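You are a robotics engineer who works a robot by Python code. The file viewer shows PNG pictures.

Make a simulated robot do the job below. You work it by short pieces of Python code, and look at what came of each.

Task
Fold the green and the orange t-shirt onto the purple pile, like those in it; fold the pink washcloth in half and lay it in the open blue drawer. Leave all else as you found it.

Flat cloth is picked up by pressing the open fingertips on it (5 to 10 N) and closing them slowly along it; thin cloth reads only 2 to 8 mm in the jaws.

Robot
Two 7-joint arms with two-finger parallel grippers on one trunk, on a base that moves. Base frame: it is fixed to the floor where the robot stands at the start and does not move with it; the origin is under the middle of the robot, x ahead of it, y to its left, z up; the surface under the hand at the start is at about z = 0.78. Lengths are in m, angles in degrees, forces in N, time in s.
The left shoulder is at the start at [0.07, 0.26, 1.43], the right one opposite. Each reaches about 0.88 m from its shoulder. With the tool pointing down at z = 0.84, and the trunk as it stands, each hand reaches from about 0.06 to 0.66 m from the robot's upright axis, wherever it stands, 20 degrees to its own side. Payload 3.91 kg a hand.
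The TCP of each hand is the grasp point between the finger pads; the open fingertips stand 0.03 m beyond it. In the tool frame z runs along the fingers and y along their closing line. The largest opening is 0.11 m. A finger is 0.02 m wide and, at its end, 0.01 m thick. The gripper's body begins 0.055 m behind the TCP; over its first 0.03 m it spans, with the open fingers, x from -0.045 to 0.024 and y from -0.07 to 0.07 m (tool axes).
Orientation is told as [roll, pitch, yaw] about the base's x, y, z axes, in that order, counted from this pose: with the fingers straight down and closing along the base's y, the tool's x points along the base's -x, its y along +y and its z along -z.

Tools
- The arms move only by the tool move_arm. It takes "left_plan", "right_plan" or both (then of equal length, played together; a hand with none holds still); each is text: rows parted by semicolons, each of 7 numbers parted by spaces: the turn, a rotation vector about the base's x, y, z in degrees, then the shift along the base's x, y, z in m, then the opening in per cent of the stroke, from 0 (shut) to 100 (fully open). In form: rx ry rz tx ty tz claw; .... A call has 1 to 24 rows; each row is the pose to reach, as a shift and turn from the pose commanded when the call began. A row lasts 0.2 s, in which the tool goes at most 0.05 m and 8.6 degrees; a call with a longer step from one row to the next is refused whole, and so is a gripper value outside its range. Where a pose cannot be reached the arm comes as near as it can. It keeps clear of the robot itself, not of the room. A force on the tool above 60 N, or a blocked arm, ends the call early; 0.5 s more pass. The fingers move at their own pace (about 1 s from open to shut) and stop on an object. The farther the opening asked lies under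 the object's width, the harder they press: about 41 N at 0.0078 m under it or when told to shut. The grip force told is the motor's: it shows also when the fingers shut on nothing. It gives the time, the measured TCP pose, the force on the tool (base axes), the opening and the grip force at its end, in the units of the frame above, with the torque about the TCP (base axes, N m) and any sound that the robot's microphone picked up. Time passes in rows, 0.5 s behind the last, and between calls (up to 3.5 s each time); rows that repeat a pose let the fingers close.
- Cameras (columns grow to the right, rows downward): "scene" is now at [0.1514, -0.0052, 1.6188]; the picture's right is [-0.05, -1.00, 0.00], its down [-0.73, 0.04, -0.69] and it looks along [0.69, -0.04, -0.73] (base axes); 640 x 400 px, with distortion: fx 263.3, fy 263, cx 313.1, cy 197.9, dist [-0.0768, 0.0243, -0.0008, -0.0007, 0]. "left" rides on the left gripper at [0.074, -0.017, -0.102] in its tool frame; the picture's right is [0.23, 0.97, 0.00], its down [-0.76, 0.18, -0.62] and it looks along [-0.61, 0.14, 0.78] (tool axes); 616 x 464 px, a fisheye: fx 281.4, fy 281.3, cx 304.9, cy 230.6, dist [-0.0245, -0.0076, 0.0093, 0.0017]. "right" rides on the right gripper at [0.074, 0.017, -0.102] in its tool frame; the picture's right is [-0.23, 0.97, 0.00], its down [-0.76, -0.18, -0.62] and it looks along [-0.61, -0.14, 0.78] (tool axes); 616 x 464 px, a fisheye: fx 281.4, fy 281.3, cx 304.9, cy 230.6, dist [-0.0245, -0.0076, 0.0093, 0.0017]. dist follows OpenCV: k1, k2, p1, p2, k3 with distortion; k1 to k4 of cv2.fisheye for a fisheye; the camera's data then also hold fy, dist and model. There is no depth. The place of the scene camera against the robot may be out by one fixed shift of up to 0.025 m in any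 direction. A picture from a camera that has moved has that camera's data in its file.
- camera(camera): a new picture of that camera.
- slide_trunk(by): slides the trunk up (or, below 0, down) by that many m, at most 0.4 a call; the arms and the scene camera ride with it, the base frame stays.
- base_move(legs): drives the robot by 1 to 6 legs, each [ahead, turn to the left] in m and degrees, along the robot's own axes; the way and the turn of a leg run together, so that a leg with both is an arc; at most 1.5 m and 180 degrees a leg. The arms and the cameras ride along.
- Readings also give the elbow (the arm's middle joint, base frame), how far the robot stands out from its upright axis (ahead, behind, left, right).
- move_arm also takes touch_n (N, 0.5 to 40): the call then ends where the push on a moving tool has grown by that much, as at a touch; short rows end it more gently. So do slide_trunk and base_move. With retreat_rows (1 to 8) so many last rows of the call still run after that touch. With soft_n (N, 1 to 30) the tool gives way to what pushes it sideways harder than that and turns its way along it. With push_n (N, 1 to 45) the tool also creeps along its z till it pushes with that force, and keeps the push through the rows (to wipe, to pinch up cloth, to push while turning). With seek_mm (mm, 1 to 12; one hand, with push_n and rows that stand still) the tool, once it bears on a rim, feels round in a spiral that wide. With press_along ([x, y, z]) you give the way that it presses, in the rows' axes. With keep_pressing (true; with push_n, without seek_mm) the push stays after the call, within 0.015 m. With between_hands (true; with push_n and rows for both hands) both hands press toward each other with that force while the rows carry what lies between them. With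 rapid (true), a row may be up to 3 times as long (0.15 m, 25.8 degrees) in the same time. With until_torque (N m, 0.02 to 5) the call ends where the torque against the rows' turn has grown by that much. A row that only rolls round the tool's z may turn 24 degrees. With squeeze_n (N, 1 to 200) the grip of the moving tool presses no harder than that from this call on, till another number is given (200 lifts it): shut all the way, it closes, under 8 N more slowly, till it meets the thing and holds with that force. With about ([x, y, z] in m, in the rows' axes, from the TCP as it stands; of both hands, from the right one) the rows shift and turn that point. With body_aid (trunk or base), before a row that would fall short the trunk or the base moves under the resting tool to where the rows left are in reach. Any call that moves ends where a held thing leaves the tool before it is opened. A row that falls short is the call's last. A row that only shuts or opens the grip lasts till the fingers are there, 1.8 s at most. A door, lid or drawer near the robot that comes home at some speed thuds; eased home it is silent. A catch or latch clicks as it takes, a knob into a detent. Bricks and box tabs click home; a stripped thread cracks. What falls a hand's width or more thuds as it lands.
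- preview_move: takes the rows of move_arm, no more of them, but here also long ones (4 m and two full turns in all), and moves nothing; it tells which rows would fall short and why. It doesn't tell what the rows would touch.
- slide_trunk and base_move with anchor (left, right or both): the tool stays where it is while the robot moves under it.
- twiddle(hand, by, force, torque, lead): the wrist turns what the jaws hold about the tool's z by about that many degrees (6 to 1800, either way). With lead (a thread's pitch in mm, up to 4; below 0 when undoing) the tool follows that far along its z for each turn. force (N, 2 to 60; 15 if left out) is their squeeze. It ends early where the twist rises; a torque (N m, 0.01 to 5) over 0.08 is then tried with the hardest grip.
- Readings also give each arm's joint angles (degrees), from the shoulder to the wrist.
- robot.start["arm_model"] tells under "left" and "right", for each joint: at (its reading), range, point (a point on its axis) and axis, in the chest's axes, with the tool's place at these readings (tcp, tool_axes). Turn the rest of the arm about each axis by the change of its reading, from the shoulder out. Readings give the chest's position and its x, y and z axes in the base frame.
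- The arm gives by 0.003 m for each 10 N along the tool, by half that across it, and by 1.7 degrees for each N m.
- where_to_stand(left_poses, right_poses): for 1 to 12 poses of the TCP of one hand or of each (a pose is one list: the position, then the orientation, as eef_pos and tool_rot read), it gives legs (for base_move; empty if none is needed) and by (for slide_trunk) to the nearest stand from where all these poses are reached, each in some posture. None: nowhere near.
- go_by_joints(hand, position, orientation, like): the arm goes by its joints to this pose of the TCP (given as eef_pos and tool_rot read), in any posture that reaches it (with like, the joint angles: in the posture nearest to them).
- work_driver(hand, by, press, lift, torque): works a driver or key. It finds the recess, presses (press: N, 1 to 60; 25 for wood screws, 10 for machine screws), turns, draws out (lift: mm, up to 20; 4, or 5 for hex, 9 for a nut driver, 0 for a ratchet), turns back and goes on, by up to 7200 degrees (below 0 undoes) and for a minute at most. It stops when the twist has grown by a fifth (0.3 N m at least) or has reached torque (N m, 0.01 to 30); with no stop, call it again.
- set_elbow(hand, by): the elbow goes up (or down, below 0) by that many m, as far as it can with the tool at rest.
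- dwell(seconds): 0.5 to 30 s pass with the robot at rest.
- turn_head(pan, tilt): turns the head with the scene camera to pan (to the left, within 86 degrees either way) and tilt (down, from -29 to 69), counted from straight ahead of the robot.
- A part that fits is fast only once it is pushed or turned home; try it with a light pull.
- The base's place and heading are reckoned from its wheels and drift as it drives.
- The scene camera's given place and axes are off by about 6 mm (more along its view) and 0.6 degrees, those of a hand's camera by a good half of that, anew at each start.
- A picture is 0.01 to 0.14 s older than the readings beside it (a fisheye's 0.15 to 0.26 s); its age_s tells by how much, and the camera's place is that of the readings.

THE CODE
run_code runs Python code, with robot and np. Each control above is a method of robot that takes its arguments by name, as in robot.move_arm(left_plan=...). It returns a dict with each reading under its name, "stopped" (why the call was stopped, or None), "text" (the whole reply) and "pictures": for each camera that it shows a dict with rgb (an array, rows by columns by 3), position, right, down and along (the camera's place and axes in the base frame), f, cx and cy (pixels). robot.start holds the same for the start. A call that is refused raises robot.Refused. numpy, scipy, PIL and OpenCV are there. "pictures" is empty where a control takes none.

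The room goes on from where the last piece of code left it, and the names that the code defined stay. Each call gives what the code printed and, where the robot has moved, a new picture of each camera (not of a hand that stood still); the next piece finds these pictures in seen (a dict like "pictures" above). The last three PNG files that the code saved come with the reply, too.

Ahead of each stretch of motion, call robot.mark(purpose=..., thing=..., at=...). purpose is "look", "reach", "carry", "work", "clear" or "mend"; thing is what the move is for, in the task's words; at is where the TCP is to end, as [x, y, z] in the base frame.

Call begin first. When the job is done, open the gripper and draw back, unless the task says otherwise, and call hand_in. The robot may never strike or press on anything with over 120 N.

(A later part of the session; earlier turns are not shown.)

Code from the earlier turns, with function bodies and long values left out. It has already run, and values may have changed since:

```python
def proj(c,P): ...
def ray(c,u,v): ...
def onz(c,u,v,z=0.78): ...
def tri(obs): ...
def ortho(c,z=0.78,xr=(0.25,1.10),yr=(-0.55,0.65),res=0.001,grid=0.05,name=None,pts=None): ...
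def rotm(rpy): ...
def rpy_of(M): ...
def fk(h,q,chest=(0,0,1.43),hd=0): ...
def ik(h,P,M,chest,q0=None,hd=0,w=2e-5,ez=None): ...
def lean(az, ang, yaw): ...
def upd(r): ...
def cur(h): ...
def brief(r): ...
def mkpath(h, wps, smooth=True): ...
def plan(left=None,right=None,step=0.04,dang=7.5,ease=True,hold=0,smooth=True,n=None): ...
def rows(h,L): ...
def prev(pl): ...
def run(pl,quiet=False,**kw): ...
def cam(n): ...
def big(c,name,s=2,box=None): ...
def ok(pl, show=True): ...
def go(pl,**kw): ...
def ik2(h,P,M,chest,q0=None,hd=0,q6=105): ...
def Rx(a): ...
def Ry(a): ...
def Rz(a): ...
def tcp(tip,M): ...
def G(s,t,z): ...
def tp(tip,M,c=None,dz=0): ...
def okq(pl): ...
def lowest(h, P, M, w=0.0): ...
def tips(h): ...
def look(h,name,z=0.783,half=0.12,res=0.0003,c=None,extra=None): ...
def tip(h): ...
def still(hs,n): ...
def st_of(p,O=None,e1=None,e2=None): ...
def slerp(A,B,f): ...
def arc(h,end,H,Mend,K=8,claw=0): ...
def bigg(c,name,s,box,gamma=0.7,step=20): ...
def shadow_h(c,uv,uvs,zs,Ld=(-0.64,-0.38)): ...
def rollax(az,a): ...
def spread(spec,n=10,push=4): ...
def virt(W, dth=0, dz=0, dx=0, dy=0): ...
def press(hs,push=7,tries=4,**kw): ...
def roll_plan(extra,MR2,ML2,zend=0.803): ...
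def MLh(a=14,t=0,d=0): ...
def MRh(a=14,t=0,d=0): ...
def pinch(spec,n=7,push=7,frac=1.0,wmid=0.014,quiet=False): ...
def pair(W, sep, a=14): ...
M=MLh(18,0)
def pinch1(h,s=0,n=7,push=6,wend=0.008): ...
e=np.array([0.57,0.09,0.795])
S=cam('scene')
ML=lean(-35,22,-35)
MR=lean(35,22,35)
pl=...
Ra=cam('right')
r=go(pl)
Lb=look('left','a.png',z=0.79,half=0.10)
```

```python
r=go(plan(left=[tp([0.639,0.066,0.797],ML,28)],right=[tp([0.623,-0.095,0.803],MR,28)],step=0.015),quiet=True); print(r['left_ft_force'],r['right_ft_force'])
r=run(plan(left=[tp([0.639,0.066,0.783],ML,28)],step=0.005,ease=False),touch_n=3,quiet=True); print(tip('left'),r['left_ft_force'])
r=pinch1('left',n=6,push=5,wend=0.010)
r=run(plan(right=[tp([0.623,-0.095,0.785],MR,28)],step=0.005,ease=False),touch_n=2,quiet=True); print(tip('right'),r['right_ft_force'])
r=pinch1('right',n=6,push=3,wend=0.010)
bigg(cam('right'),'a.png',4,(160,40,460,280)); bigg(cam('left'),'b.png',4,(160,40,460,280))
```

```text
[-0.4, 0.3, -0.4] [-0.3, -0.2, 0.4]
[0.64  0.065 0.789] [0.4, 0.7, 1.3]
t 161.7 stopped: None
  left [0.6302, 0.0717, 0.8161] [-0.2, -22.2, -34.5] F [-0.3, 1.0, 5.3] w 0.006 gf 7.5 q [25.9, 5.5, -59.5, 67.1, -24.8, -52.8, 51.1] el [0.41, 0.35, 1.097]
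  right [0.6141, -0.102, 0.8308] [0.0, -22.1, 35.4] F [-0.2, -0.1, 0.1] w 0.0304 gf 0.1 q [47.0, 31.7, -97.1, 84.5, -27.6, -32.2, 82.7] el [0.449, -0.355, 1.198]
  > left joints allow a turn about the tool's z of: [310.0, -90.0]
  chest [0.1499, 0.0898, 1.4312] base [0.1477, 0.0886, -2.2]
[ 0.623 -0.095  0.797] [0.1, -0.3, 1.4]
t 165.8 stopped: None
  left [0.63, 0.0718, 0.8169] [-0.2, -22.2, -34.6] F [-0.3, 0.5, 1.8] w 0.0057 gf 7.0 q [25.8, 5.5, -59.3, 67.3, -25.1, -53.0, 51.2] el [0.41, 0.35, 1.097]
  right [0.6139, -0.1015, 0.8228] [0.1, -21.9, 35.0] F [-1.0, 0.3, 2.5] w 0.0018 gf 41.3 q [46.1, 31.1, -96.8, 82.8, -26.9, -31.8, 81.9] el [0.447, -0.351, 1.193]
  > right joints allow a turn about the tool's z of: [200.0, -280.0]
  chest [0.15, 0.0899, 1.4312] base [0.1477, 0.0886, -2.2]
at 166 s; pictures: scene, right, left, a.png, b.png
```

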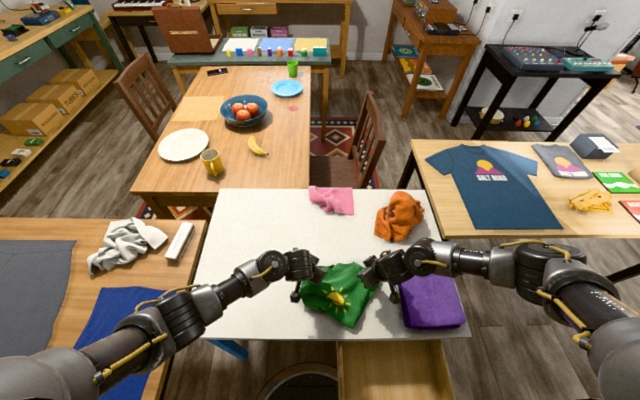

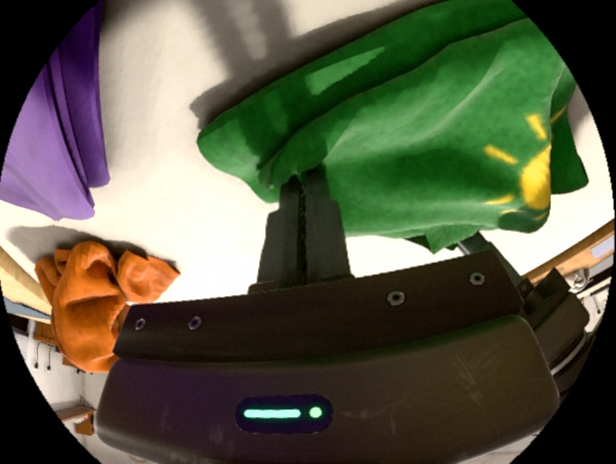

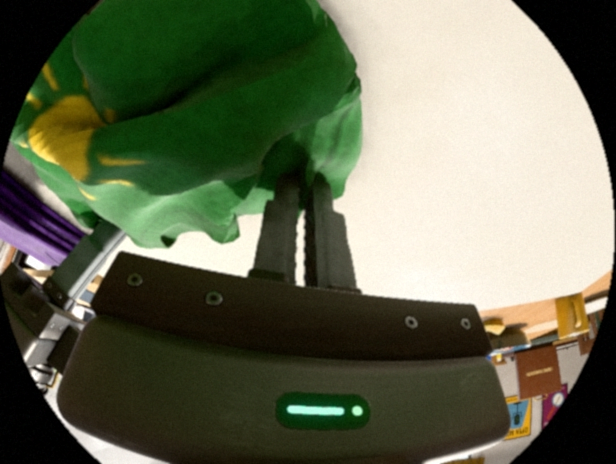

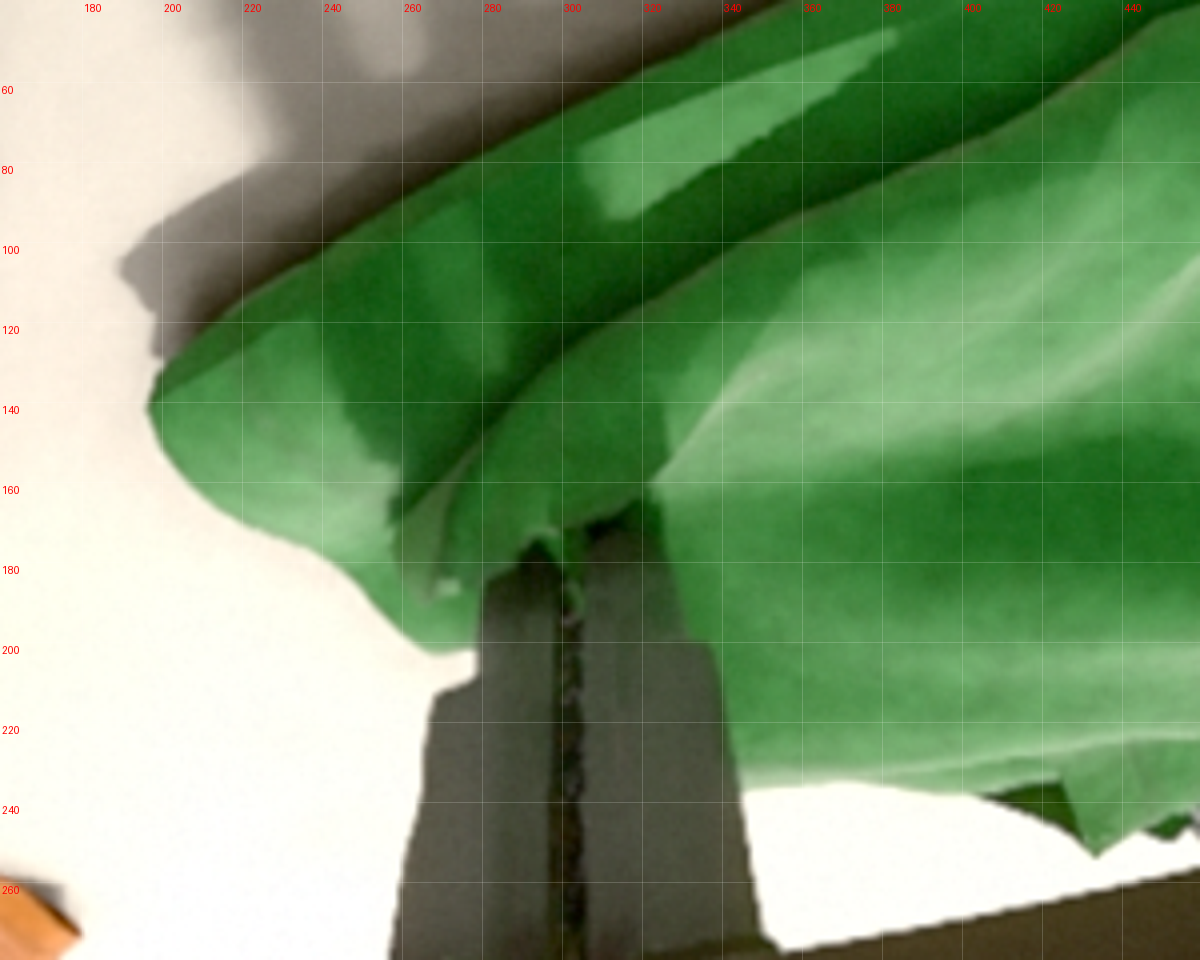

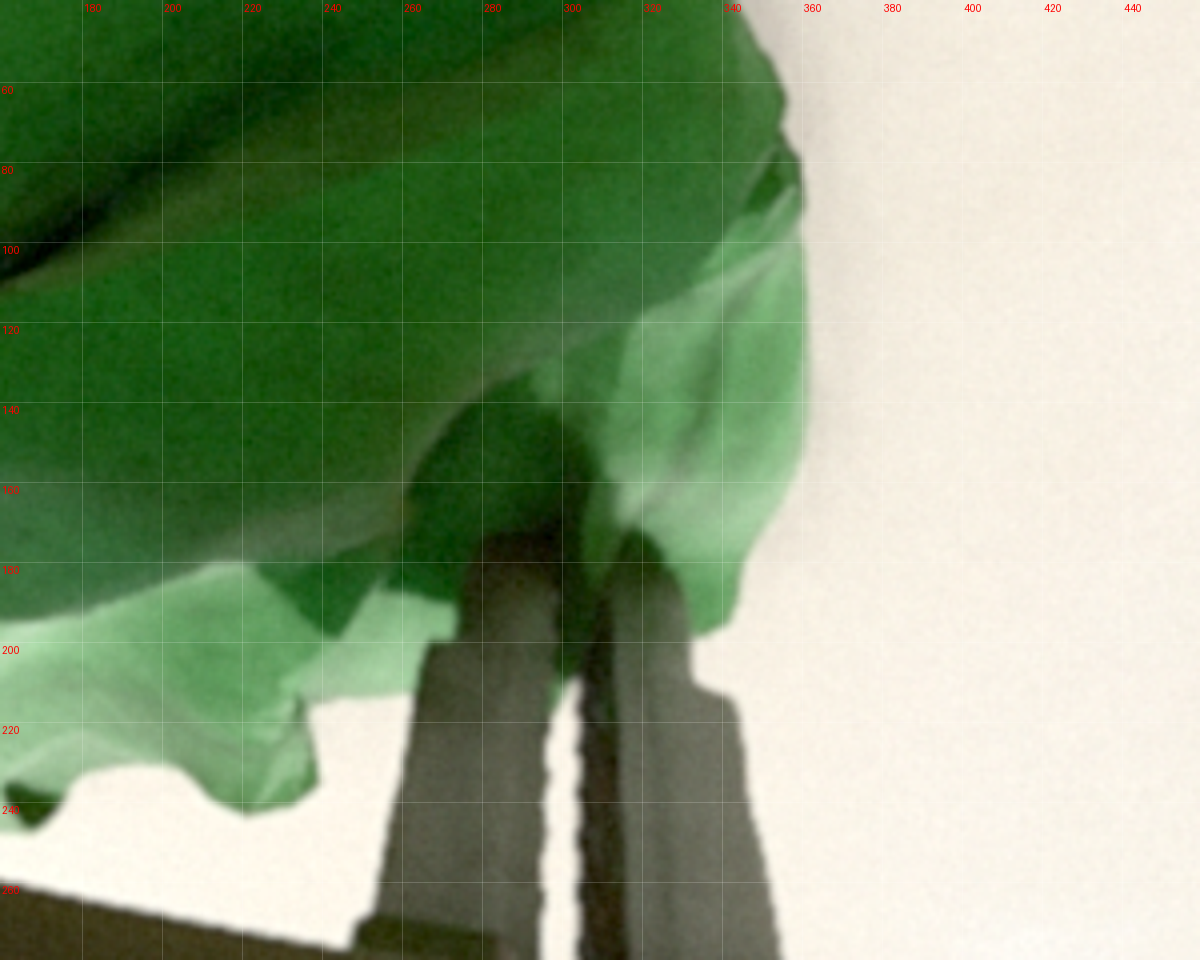

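```python
cs=cam('scene'); cl=cam('left'); cr=cam('right')
big(cs,'s.png',2); big(cl,'l.png',1.5); big(cr,'r.png',1.5)
```

```text
at 170 s; pictures: s.png, l.png, r.png
```

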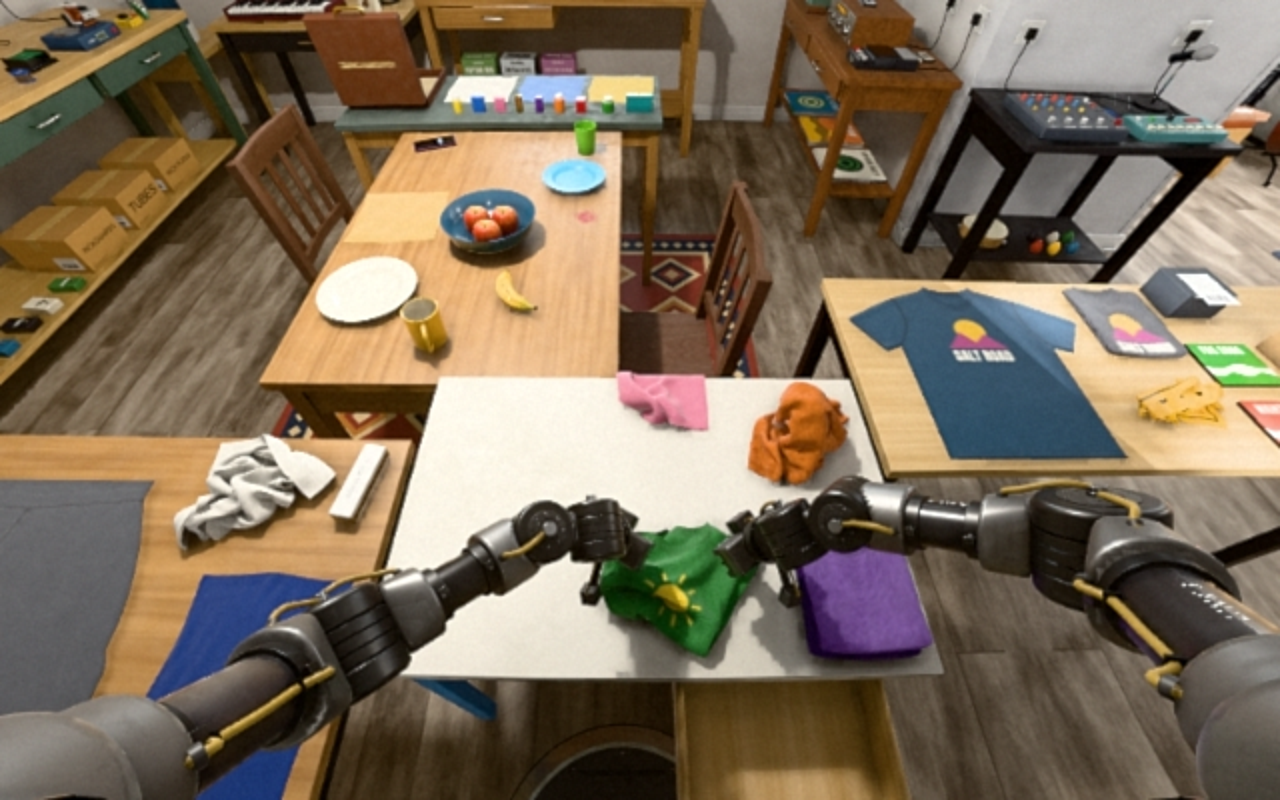

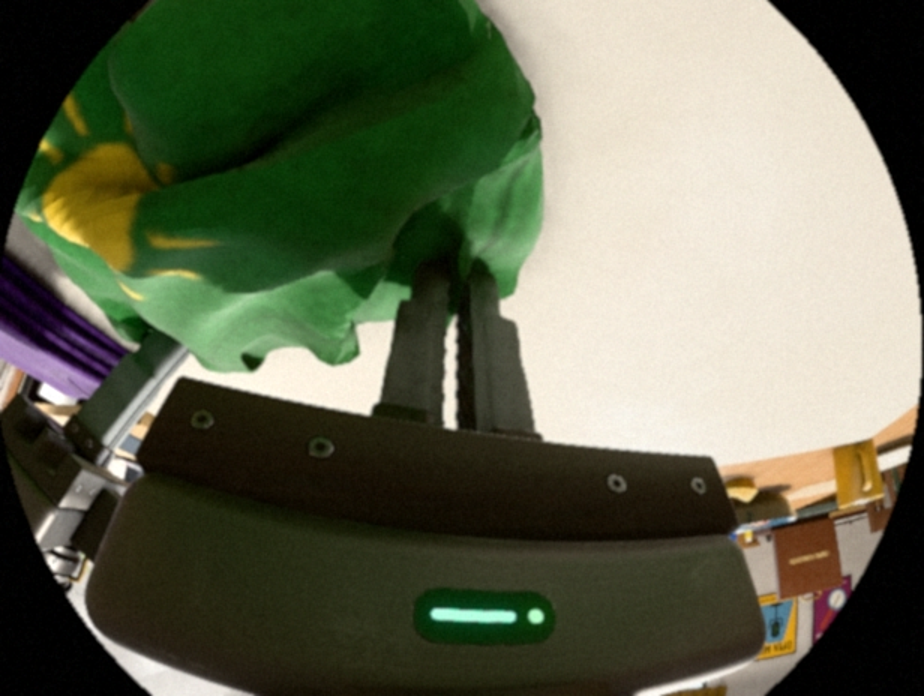

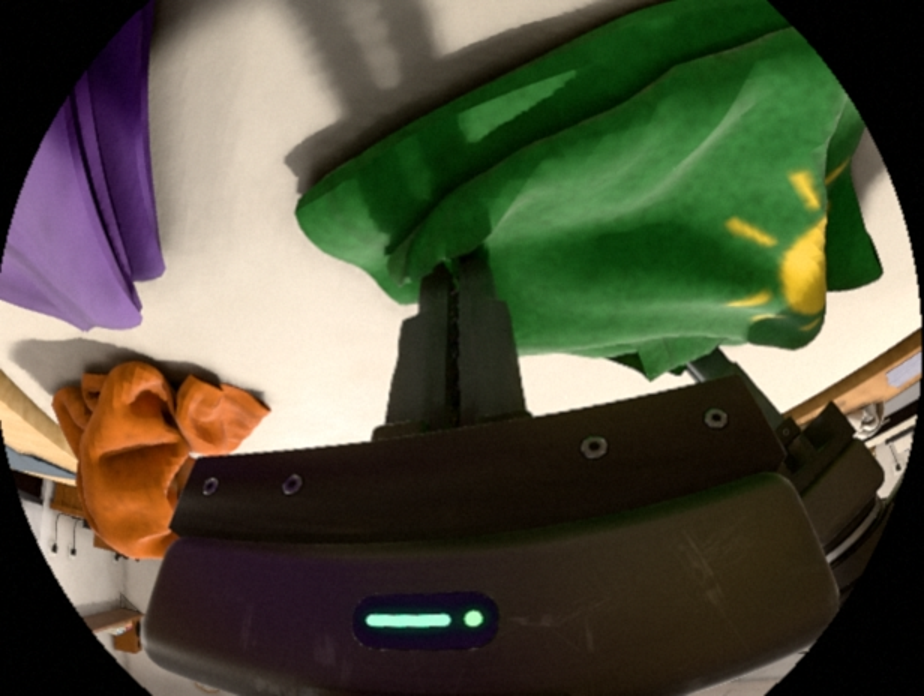

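```python
print(tip('left'),tip('right'))
tl=tip('left'); tr=tip('right')
ML=cur('left')[1]; MR=cur('right')[1]
robot.mark(purpose='mend',thing='green t-shirt',at=[0.63,0.11,0.95])
pl=plan(left=[tp(tl+[0,0.0,0.04],ML,0),tp(tl+[0.0,0.035,0.13],ML,0)],right=[tp(tr+[0,0.0,0.04],MR,0),tp(tr+[0.015,0.035,0.13],MR,0)],step=0.025)
r=go(pl)
cs=cam('scene'); cl=cam('left'); cr=cam('right')
big(cs,'s.png',4,(230,200,470,380)); big(cl,'l.png',1.5); big(cr,'r.png',1.5)
```

```text
[0.639 0.065 0.789] [ 0.623 -0.095  0.795]
t 172.1 stopped: None
  left [0.631, 0.1065, 0.9462] [-0.2, -22.1, -34.5] F [-0.5, 0.2, -0.3] w 0.0057 gf 6.5 q [18.2, 0.0, -24.4, 91.4, -69.0, -78.8, 63.0] el [0.374, 0.329, 1.081]
  right [0.6294, -0.067, 0.9497] [0.0, -21.9, 35.1] F [-0.2, 0.0, -0.6] w 0.0018 gf 41.1 q [56.8, 31.6, -89.6, 100.9, -52.5, -38.9, 104.1] el [0.488, -0.355, 1.246]
  > left joints allow a turn about the tool's z of: [320.0, -190.0]
  > right joints allow a turn about the tool's z of: [80.0, -300.0]
  chest [0.1507, 0.0897, 1.4314] base [0.1477, 0.0886, -2.2]
at 172 s; pictures: scene, right, left, s.png, l.png, r.png
```

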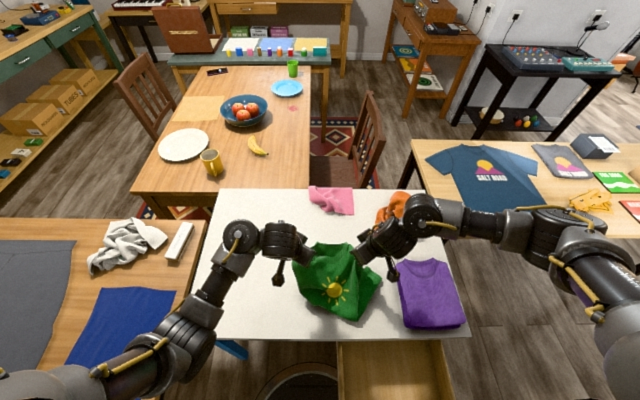

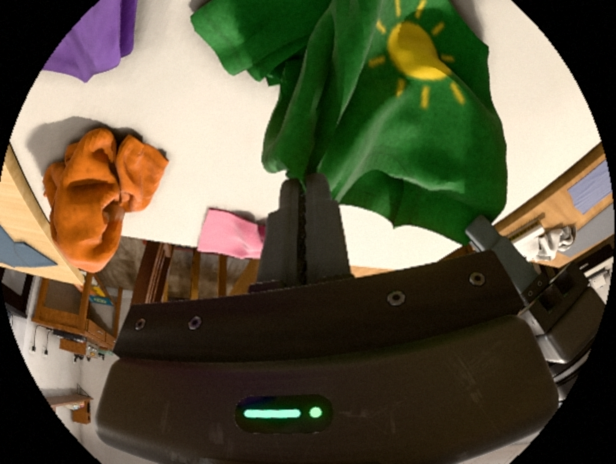

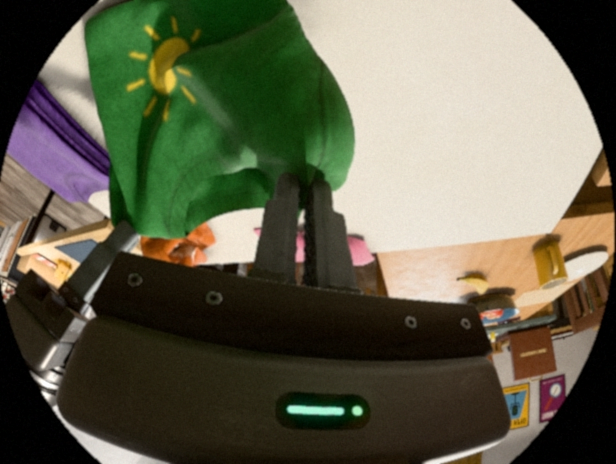

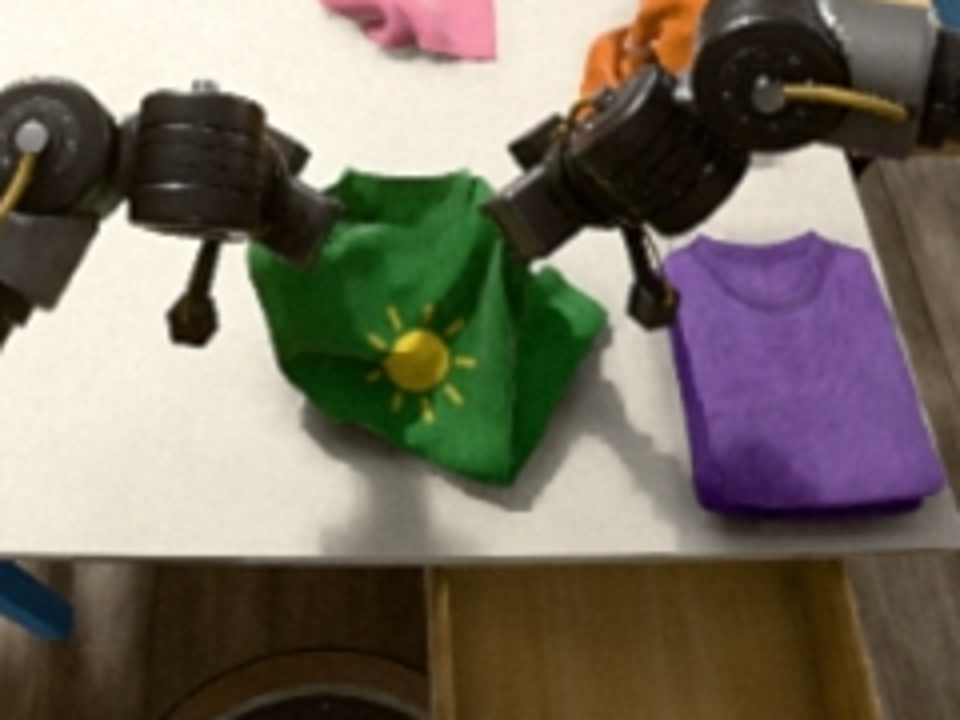

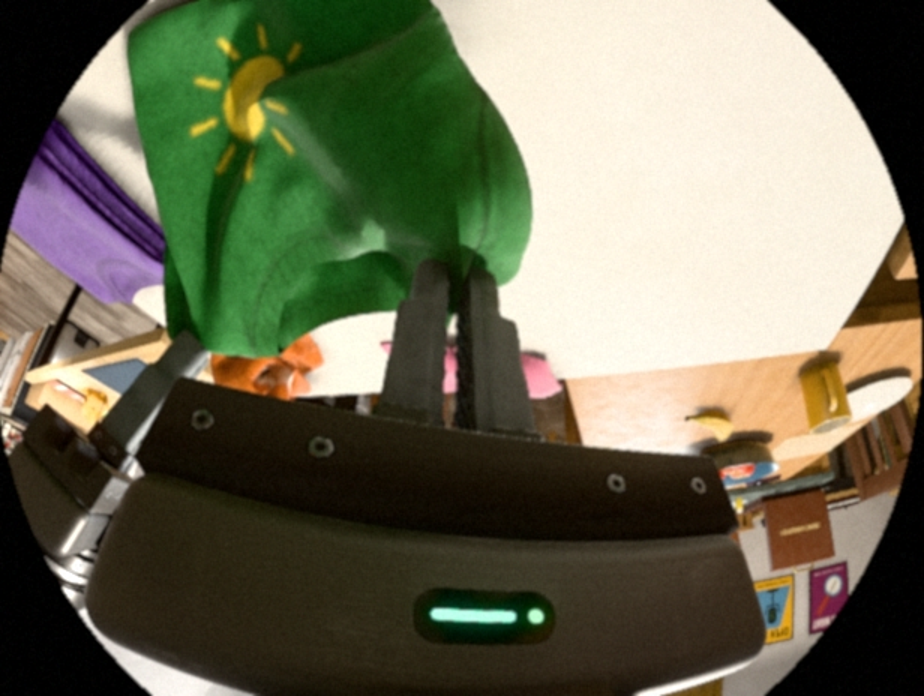

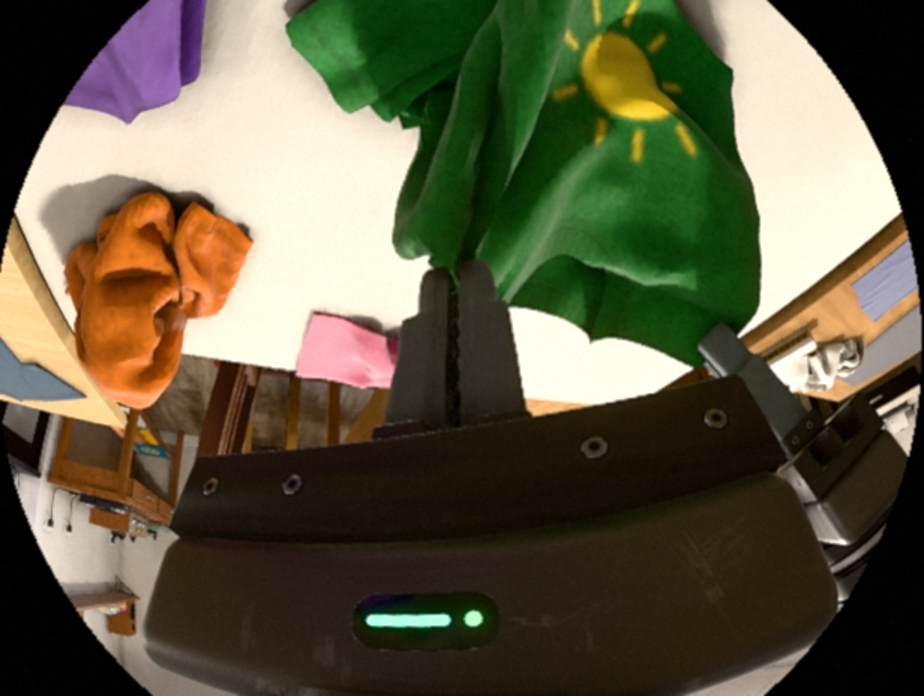

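```python
def SL(t,az=35): return lean(-az,t,-az)
def SR(t,az=35): return lean(az,t,az)
robot.mark(purpose='mend',thing='green t-shirt',at=[0.70,0.22,1.28])
Wl=[tp([0.66,0.15,1.08],SL(42),0),tp([0.72,0.215,1.26],SL(65),0)]
Wr=[tp([0.66,-0.02,1.08],SR(42),0),tp([0.72,0.035,1.26],SR(65),0)]
pl=plan(left=Wl,right=Wr,step=0.035)
print(ok(pl))
```

```text
preview(12 rows): every row is in reach
True
at 172 s; pictures: scene
```

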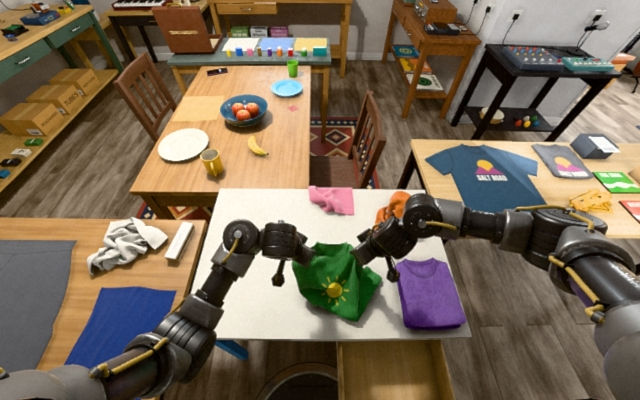

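```python
r=go(pl)
cs=cam('scene'); cl=cam('left'); cr=cam('right')
big(cs,'s.png',3,(160,60,480,330)); big(cl,'l.png',1.5); big(cr,'r.png',1.5)
```

```text
t 176.7 stopped: None
  left [0.6977, 0.2302, 1.2721] [0.2, -65.1, -35.2] F [-0.4, 0.2, -0.3] w 0.0057 gf 6.5 q [58.8, 48.5, -54.4, 133.3, -50.0, -45.1, 105.6] el [0.479, 0.605, 1.307]
  right [0.6973, 0.0191, 1.2728] [0.1, -65.3, 35.1] F [-0.7, -0.1, -0.2] w 0.0018 gf 40.9 q [72.7, 34.1, -73.7, 127.0, -44.7, -52.0, 110.7] el [0.521, -0.372, 1.342]
  > left joints allow a turn about the tool's z of: [270.0, -60.0]
  > right joints allow a turn about the tool's z of: [60.0, -280.0]
  chest [0.1507, 0.0896, 1.4312] base [0.1477, 0.0886, -2.2]
at 177 s; pictures: scene, right, left, s.png, l.png, r.png
```

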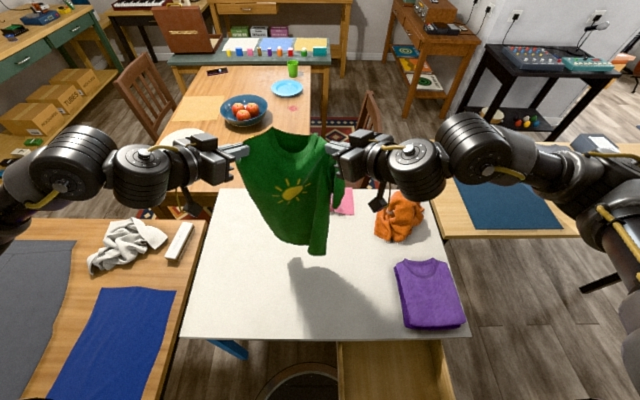

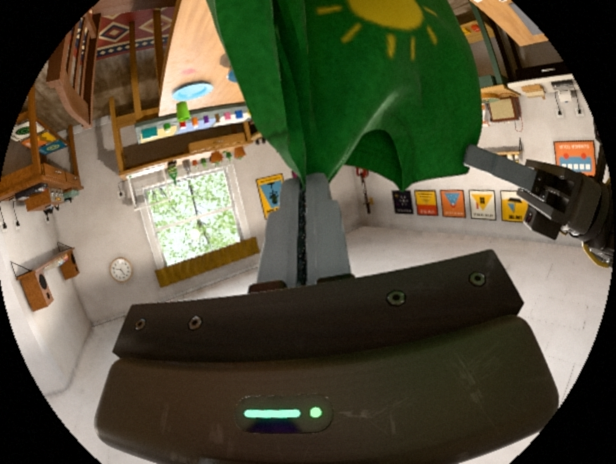

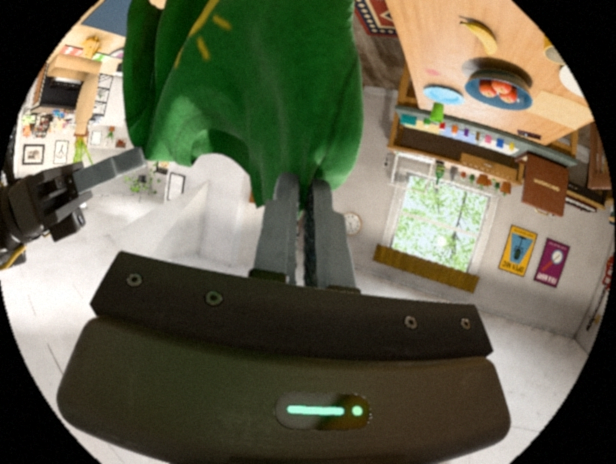

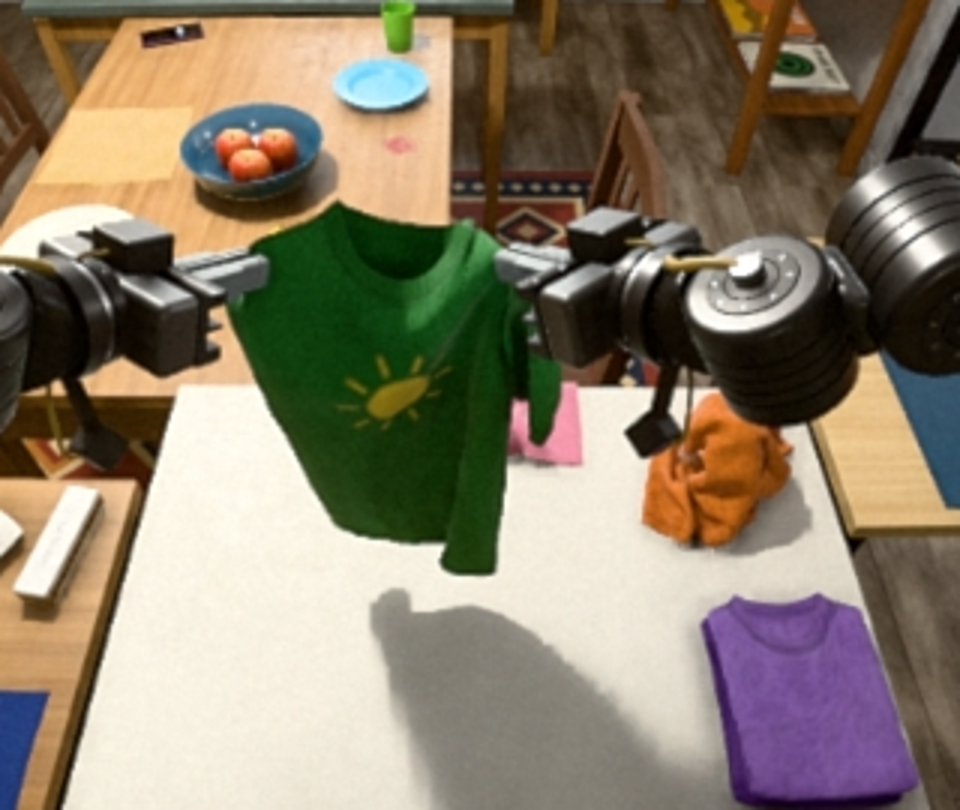

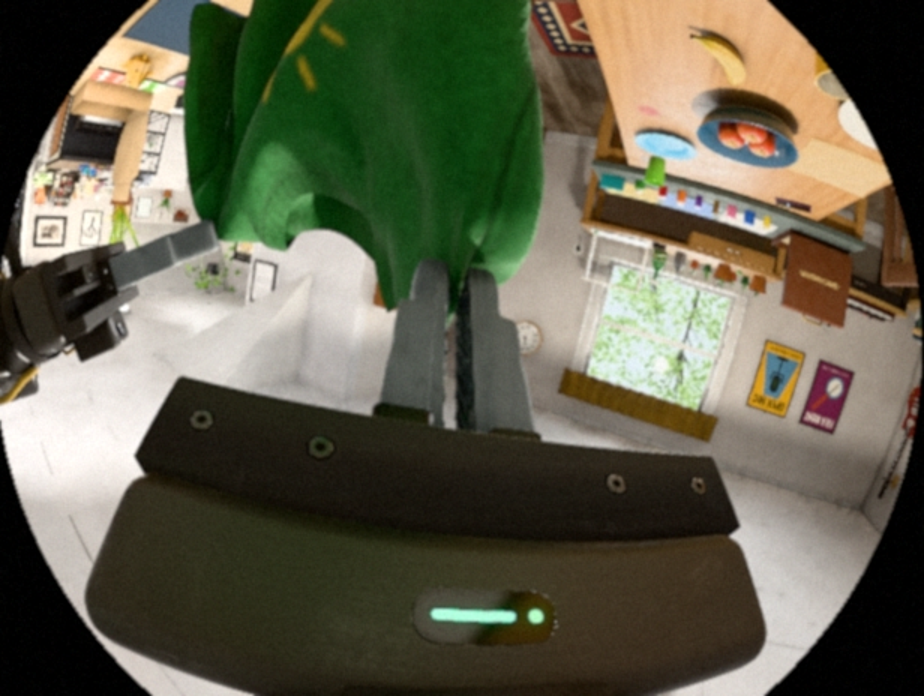

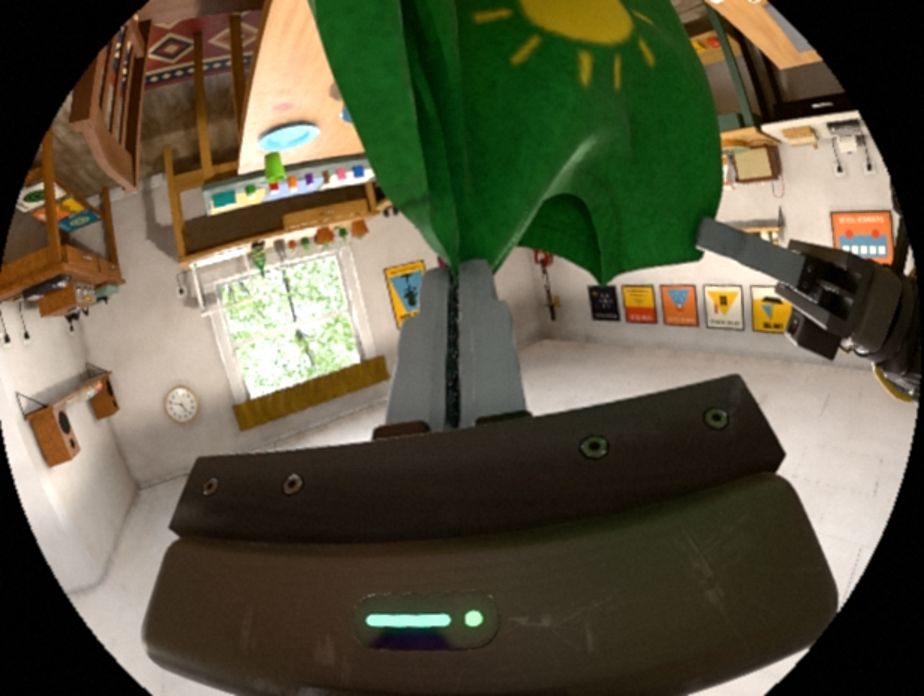

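```python
def pairS(W,az=35):
    Lw=[];Rw=[]
    for P,t,sep in W:
        o=np.array([0,sep/2,0]); Lw.append(tp(np.array(P)+o,SL(t,az),None)); Rw.append(tp(np.array(P)-o,SR(t,az),None))
    return dict(left=Lw,right=Rw)
yc=0.165
W=[([0.83,0.155,1.255],65,0.19),([0.865,yc,1.225],65,0.196),([0.825,yc,1.175],65,0.196),([0.72,yc,1.075],62,0.196),([0.60,yc,0.96],58,0.196),([0.51,yc,0.865],54,0.196),([0.468,yc,0.805],50,0.196)]
pl=plan(**pairS(W),step=0.032)
print(ok(pl))
for h in pl: print(h,lowest(h,pl[h][-1][0],pl[h][-1][1]))
```

```text
preview(24 rows): every row is in reach
True
left (np.float64(0.841), np.float64(0.808))
right (np.float64(0.841), np.float64(0.808))
at 180 s; pictures: scene
```

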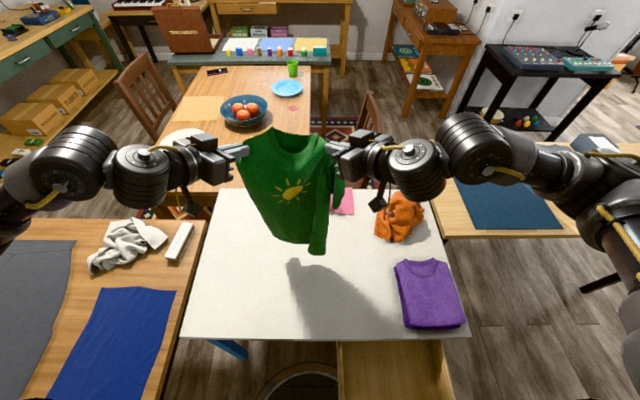

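```python
robot.mark(purpose='mend',thing='green t-shirt',at=list(map(float,pl['left'][-1][0])))
r=run(pl)
cs=cam('scene'); cl=cam('left'); cr=cam('right')
ortho(cs,z=0.785,xr=(0.35,1.05),yr=(-0.2,0.5),res=0.0008,name='s.png'); big(cl,'l.png',1.5); big(cr,'r.png',1.5)
```

```text
t 185.1 stopped: None
  left [0.4487, 0.2763, 0.8245] [-0.3, -50.0, -34.6] F [0.3, -0.3, 0.5] w 0.0057 gf 6.7 q [-6.5, 41.5, -68.6, 98.8, 25.5, -16.5, 27.5] el [0.216, 0.577, 1.129]
  right [0.449, 0.0542, 0.824] [-0.4, -49.8, 35.2] F [-0.6, 0.0, 0.1] w 0.0018 gf 40.8 q [17.3, 21.7, -106.1, 90.6, 45.0, -35.3, 33.3] el [0.306, -0.288, 1.082]
  > left joints allow a turn about the tool's z of: [220.0, -190.0]
  > right joints allow a turn about the tool's z of: [190.0, -230.0]
  chest [0.1505, 0.0898, 1.4307] base [0.1477, 0.0886, -2.2]
at 185 s; pictures: scene, right, left, s.png, l.png, r.png
```

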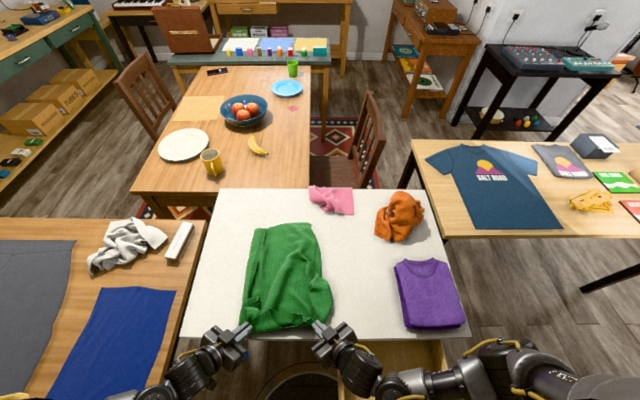

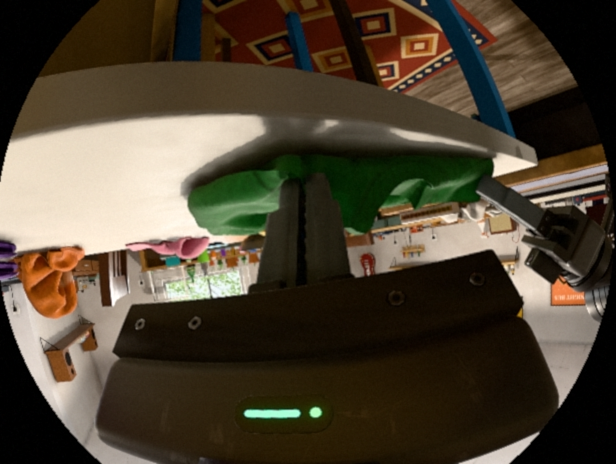

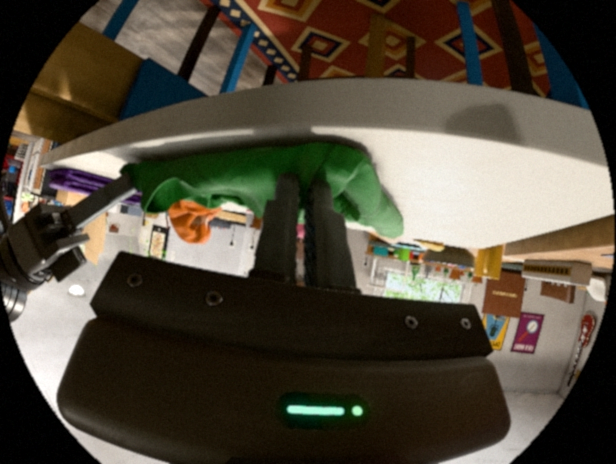

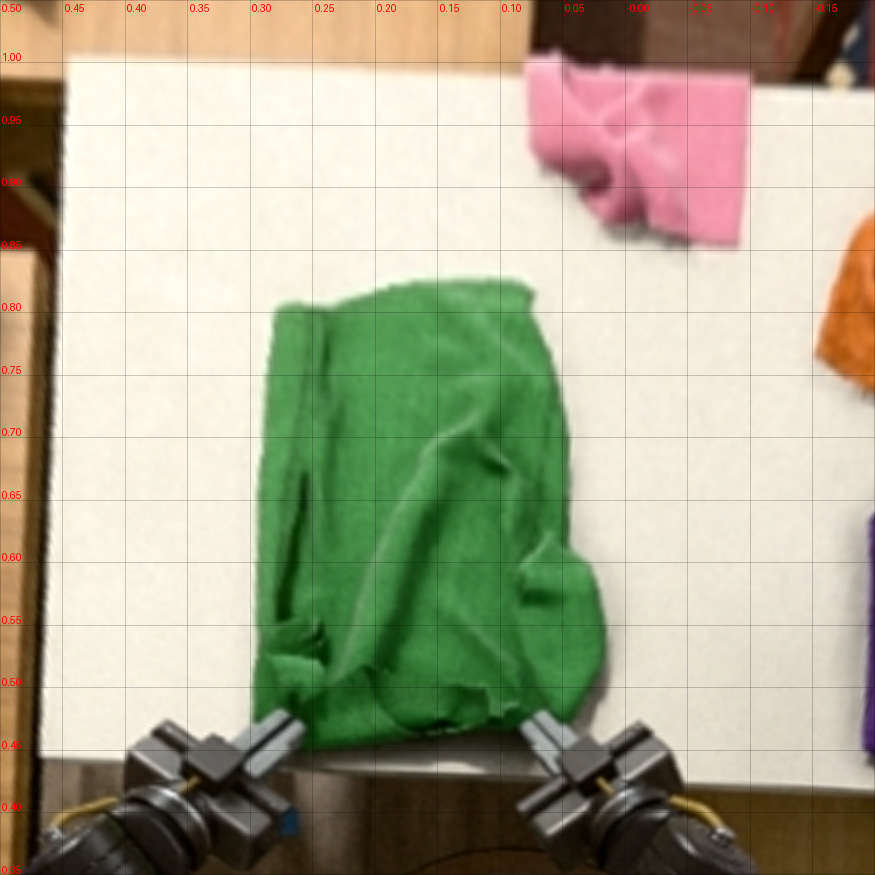

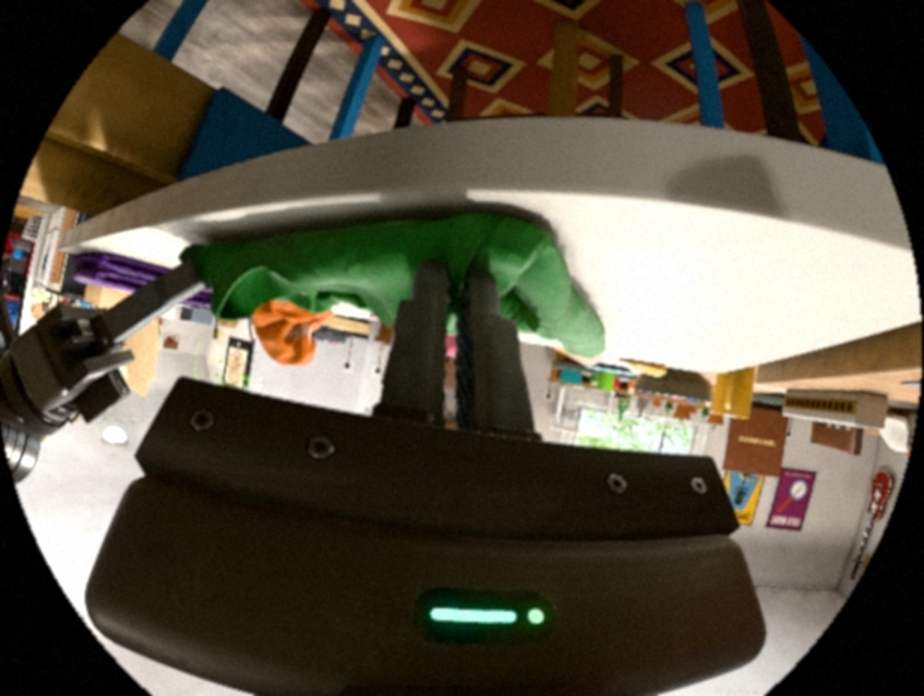

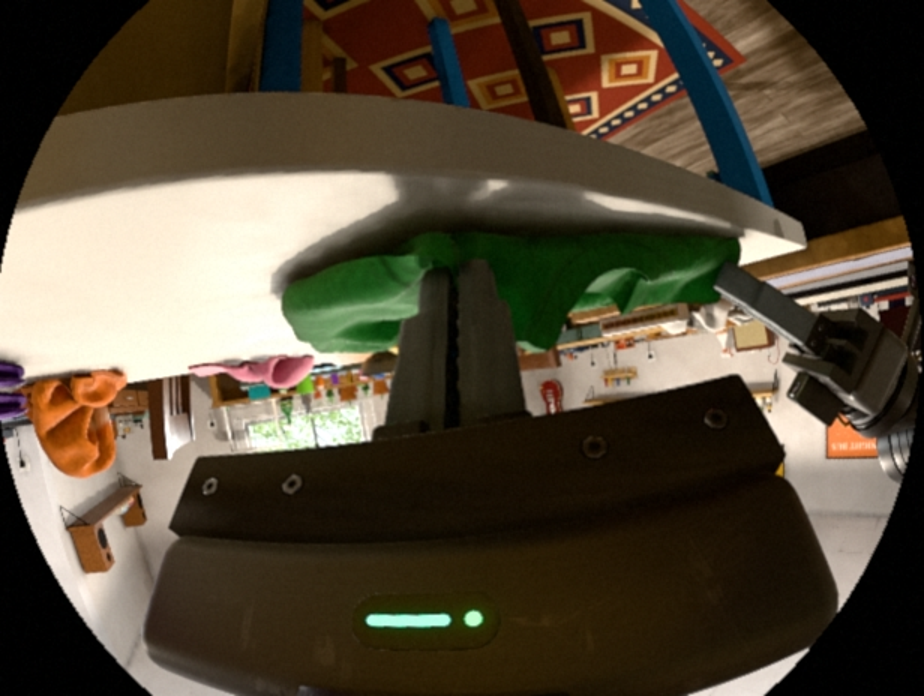

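```python
tl=tip('left'); tr=tip('right'); ML=cur('left')[1]; MR=cur('right')[1]
robot.mark(purpose='clear',thing='green t-shirt',at=[0.45,0.33,0.97])
pl=plan(left=[tp(tl+[0,0,-0.006],ML,22)],right=[tp(tr+[0,0,-0.006],MR,22)],n=2)
pl2={h:L+[L[-1]] for h,L in pl.items()}
r=run(pl2,quiet=True)
Wl=[tp(tl+[-0.02,0.014,0.02],ML,28),tp([0.50,0.33,0.94],SL(25),36)]
Wr=[tp(tr+[-0.02,-0.014,0.02],MR,28),tp([0.50,-0.02,0.94],SR(25),36)]
r=go(plan(left=Wl,right=Wr,step=0.035))
cs=cam('scene'); cl=cam('left'); cr=cam('right')
ortho(cs,z=0.785,xr=(0.35,0.95),yr=(-0.15,0.45),res=0.0007,name='s.png'); big(cl,'l.png',1.5); big(cr,'r.png',1.5)
```

```text
t 189.0 stopped: None
  left [0.4894, 0.3384, 0.9668] [0.1, -25.1, -35.2] F [0.2, -0.1, -0.3] w 0.04 gf 0.0 q [25.7, 59.4, -70.5, 130.0, -38.8, -52.0, 86.7] el [0.345, 0.654, 1.239]
  right [0.4899, -0.0273, 0.9671] [0.2, -24.9, 35.0] F [-0.1, 0.1, -0.3] w 0.0387 gf 0.0 q [40.6, 28.7, -80.2, 124.2, -75.5, -62.6, 127.0] el [0.435, -0.336, 1.172]
  > left joints allow a turn about the tool's z of: [260.0, -80.0]
  > right joints allow a turn about the tool's z of: [40.0, -310.0]
  chest [0.1507, 0.0902, 1.431] base [0.1477, 0.0886, -2.2]
at 189 s; pictures: scene, right, left, s.png, l.png, r.png
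```

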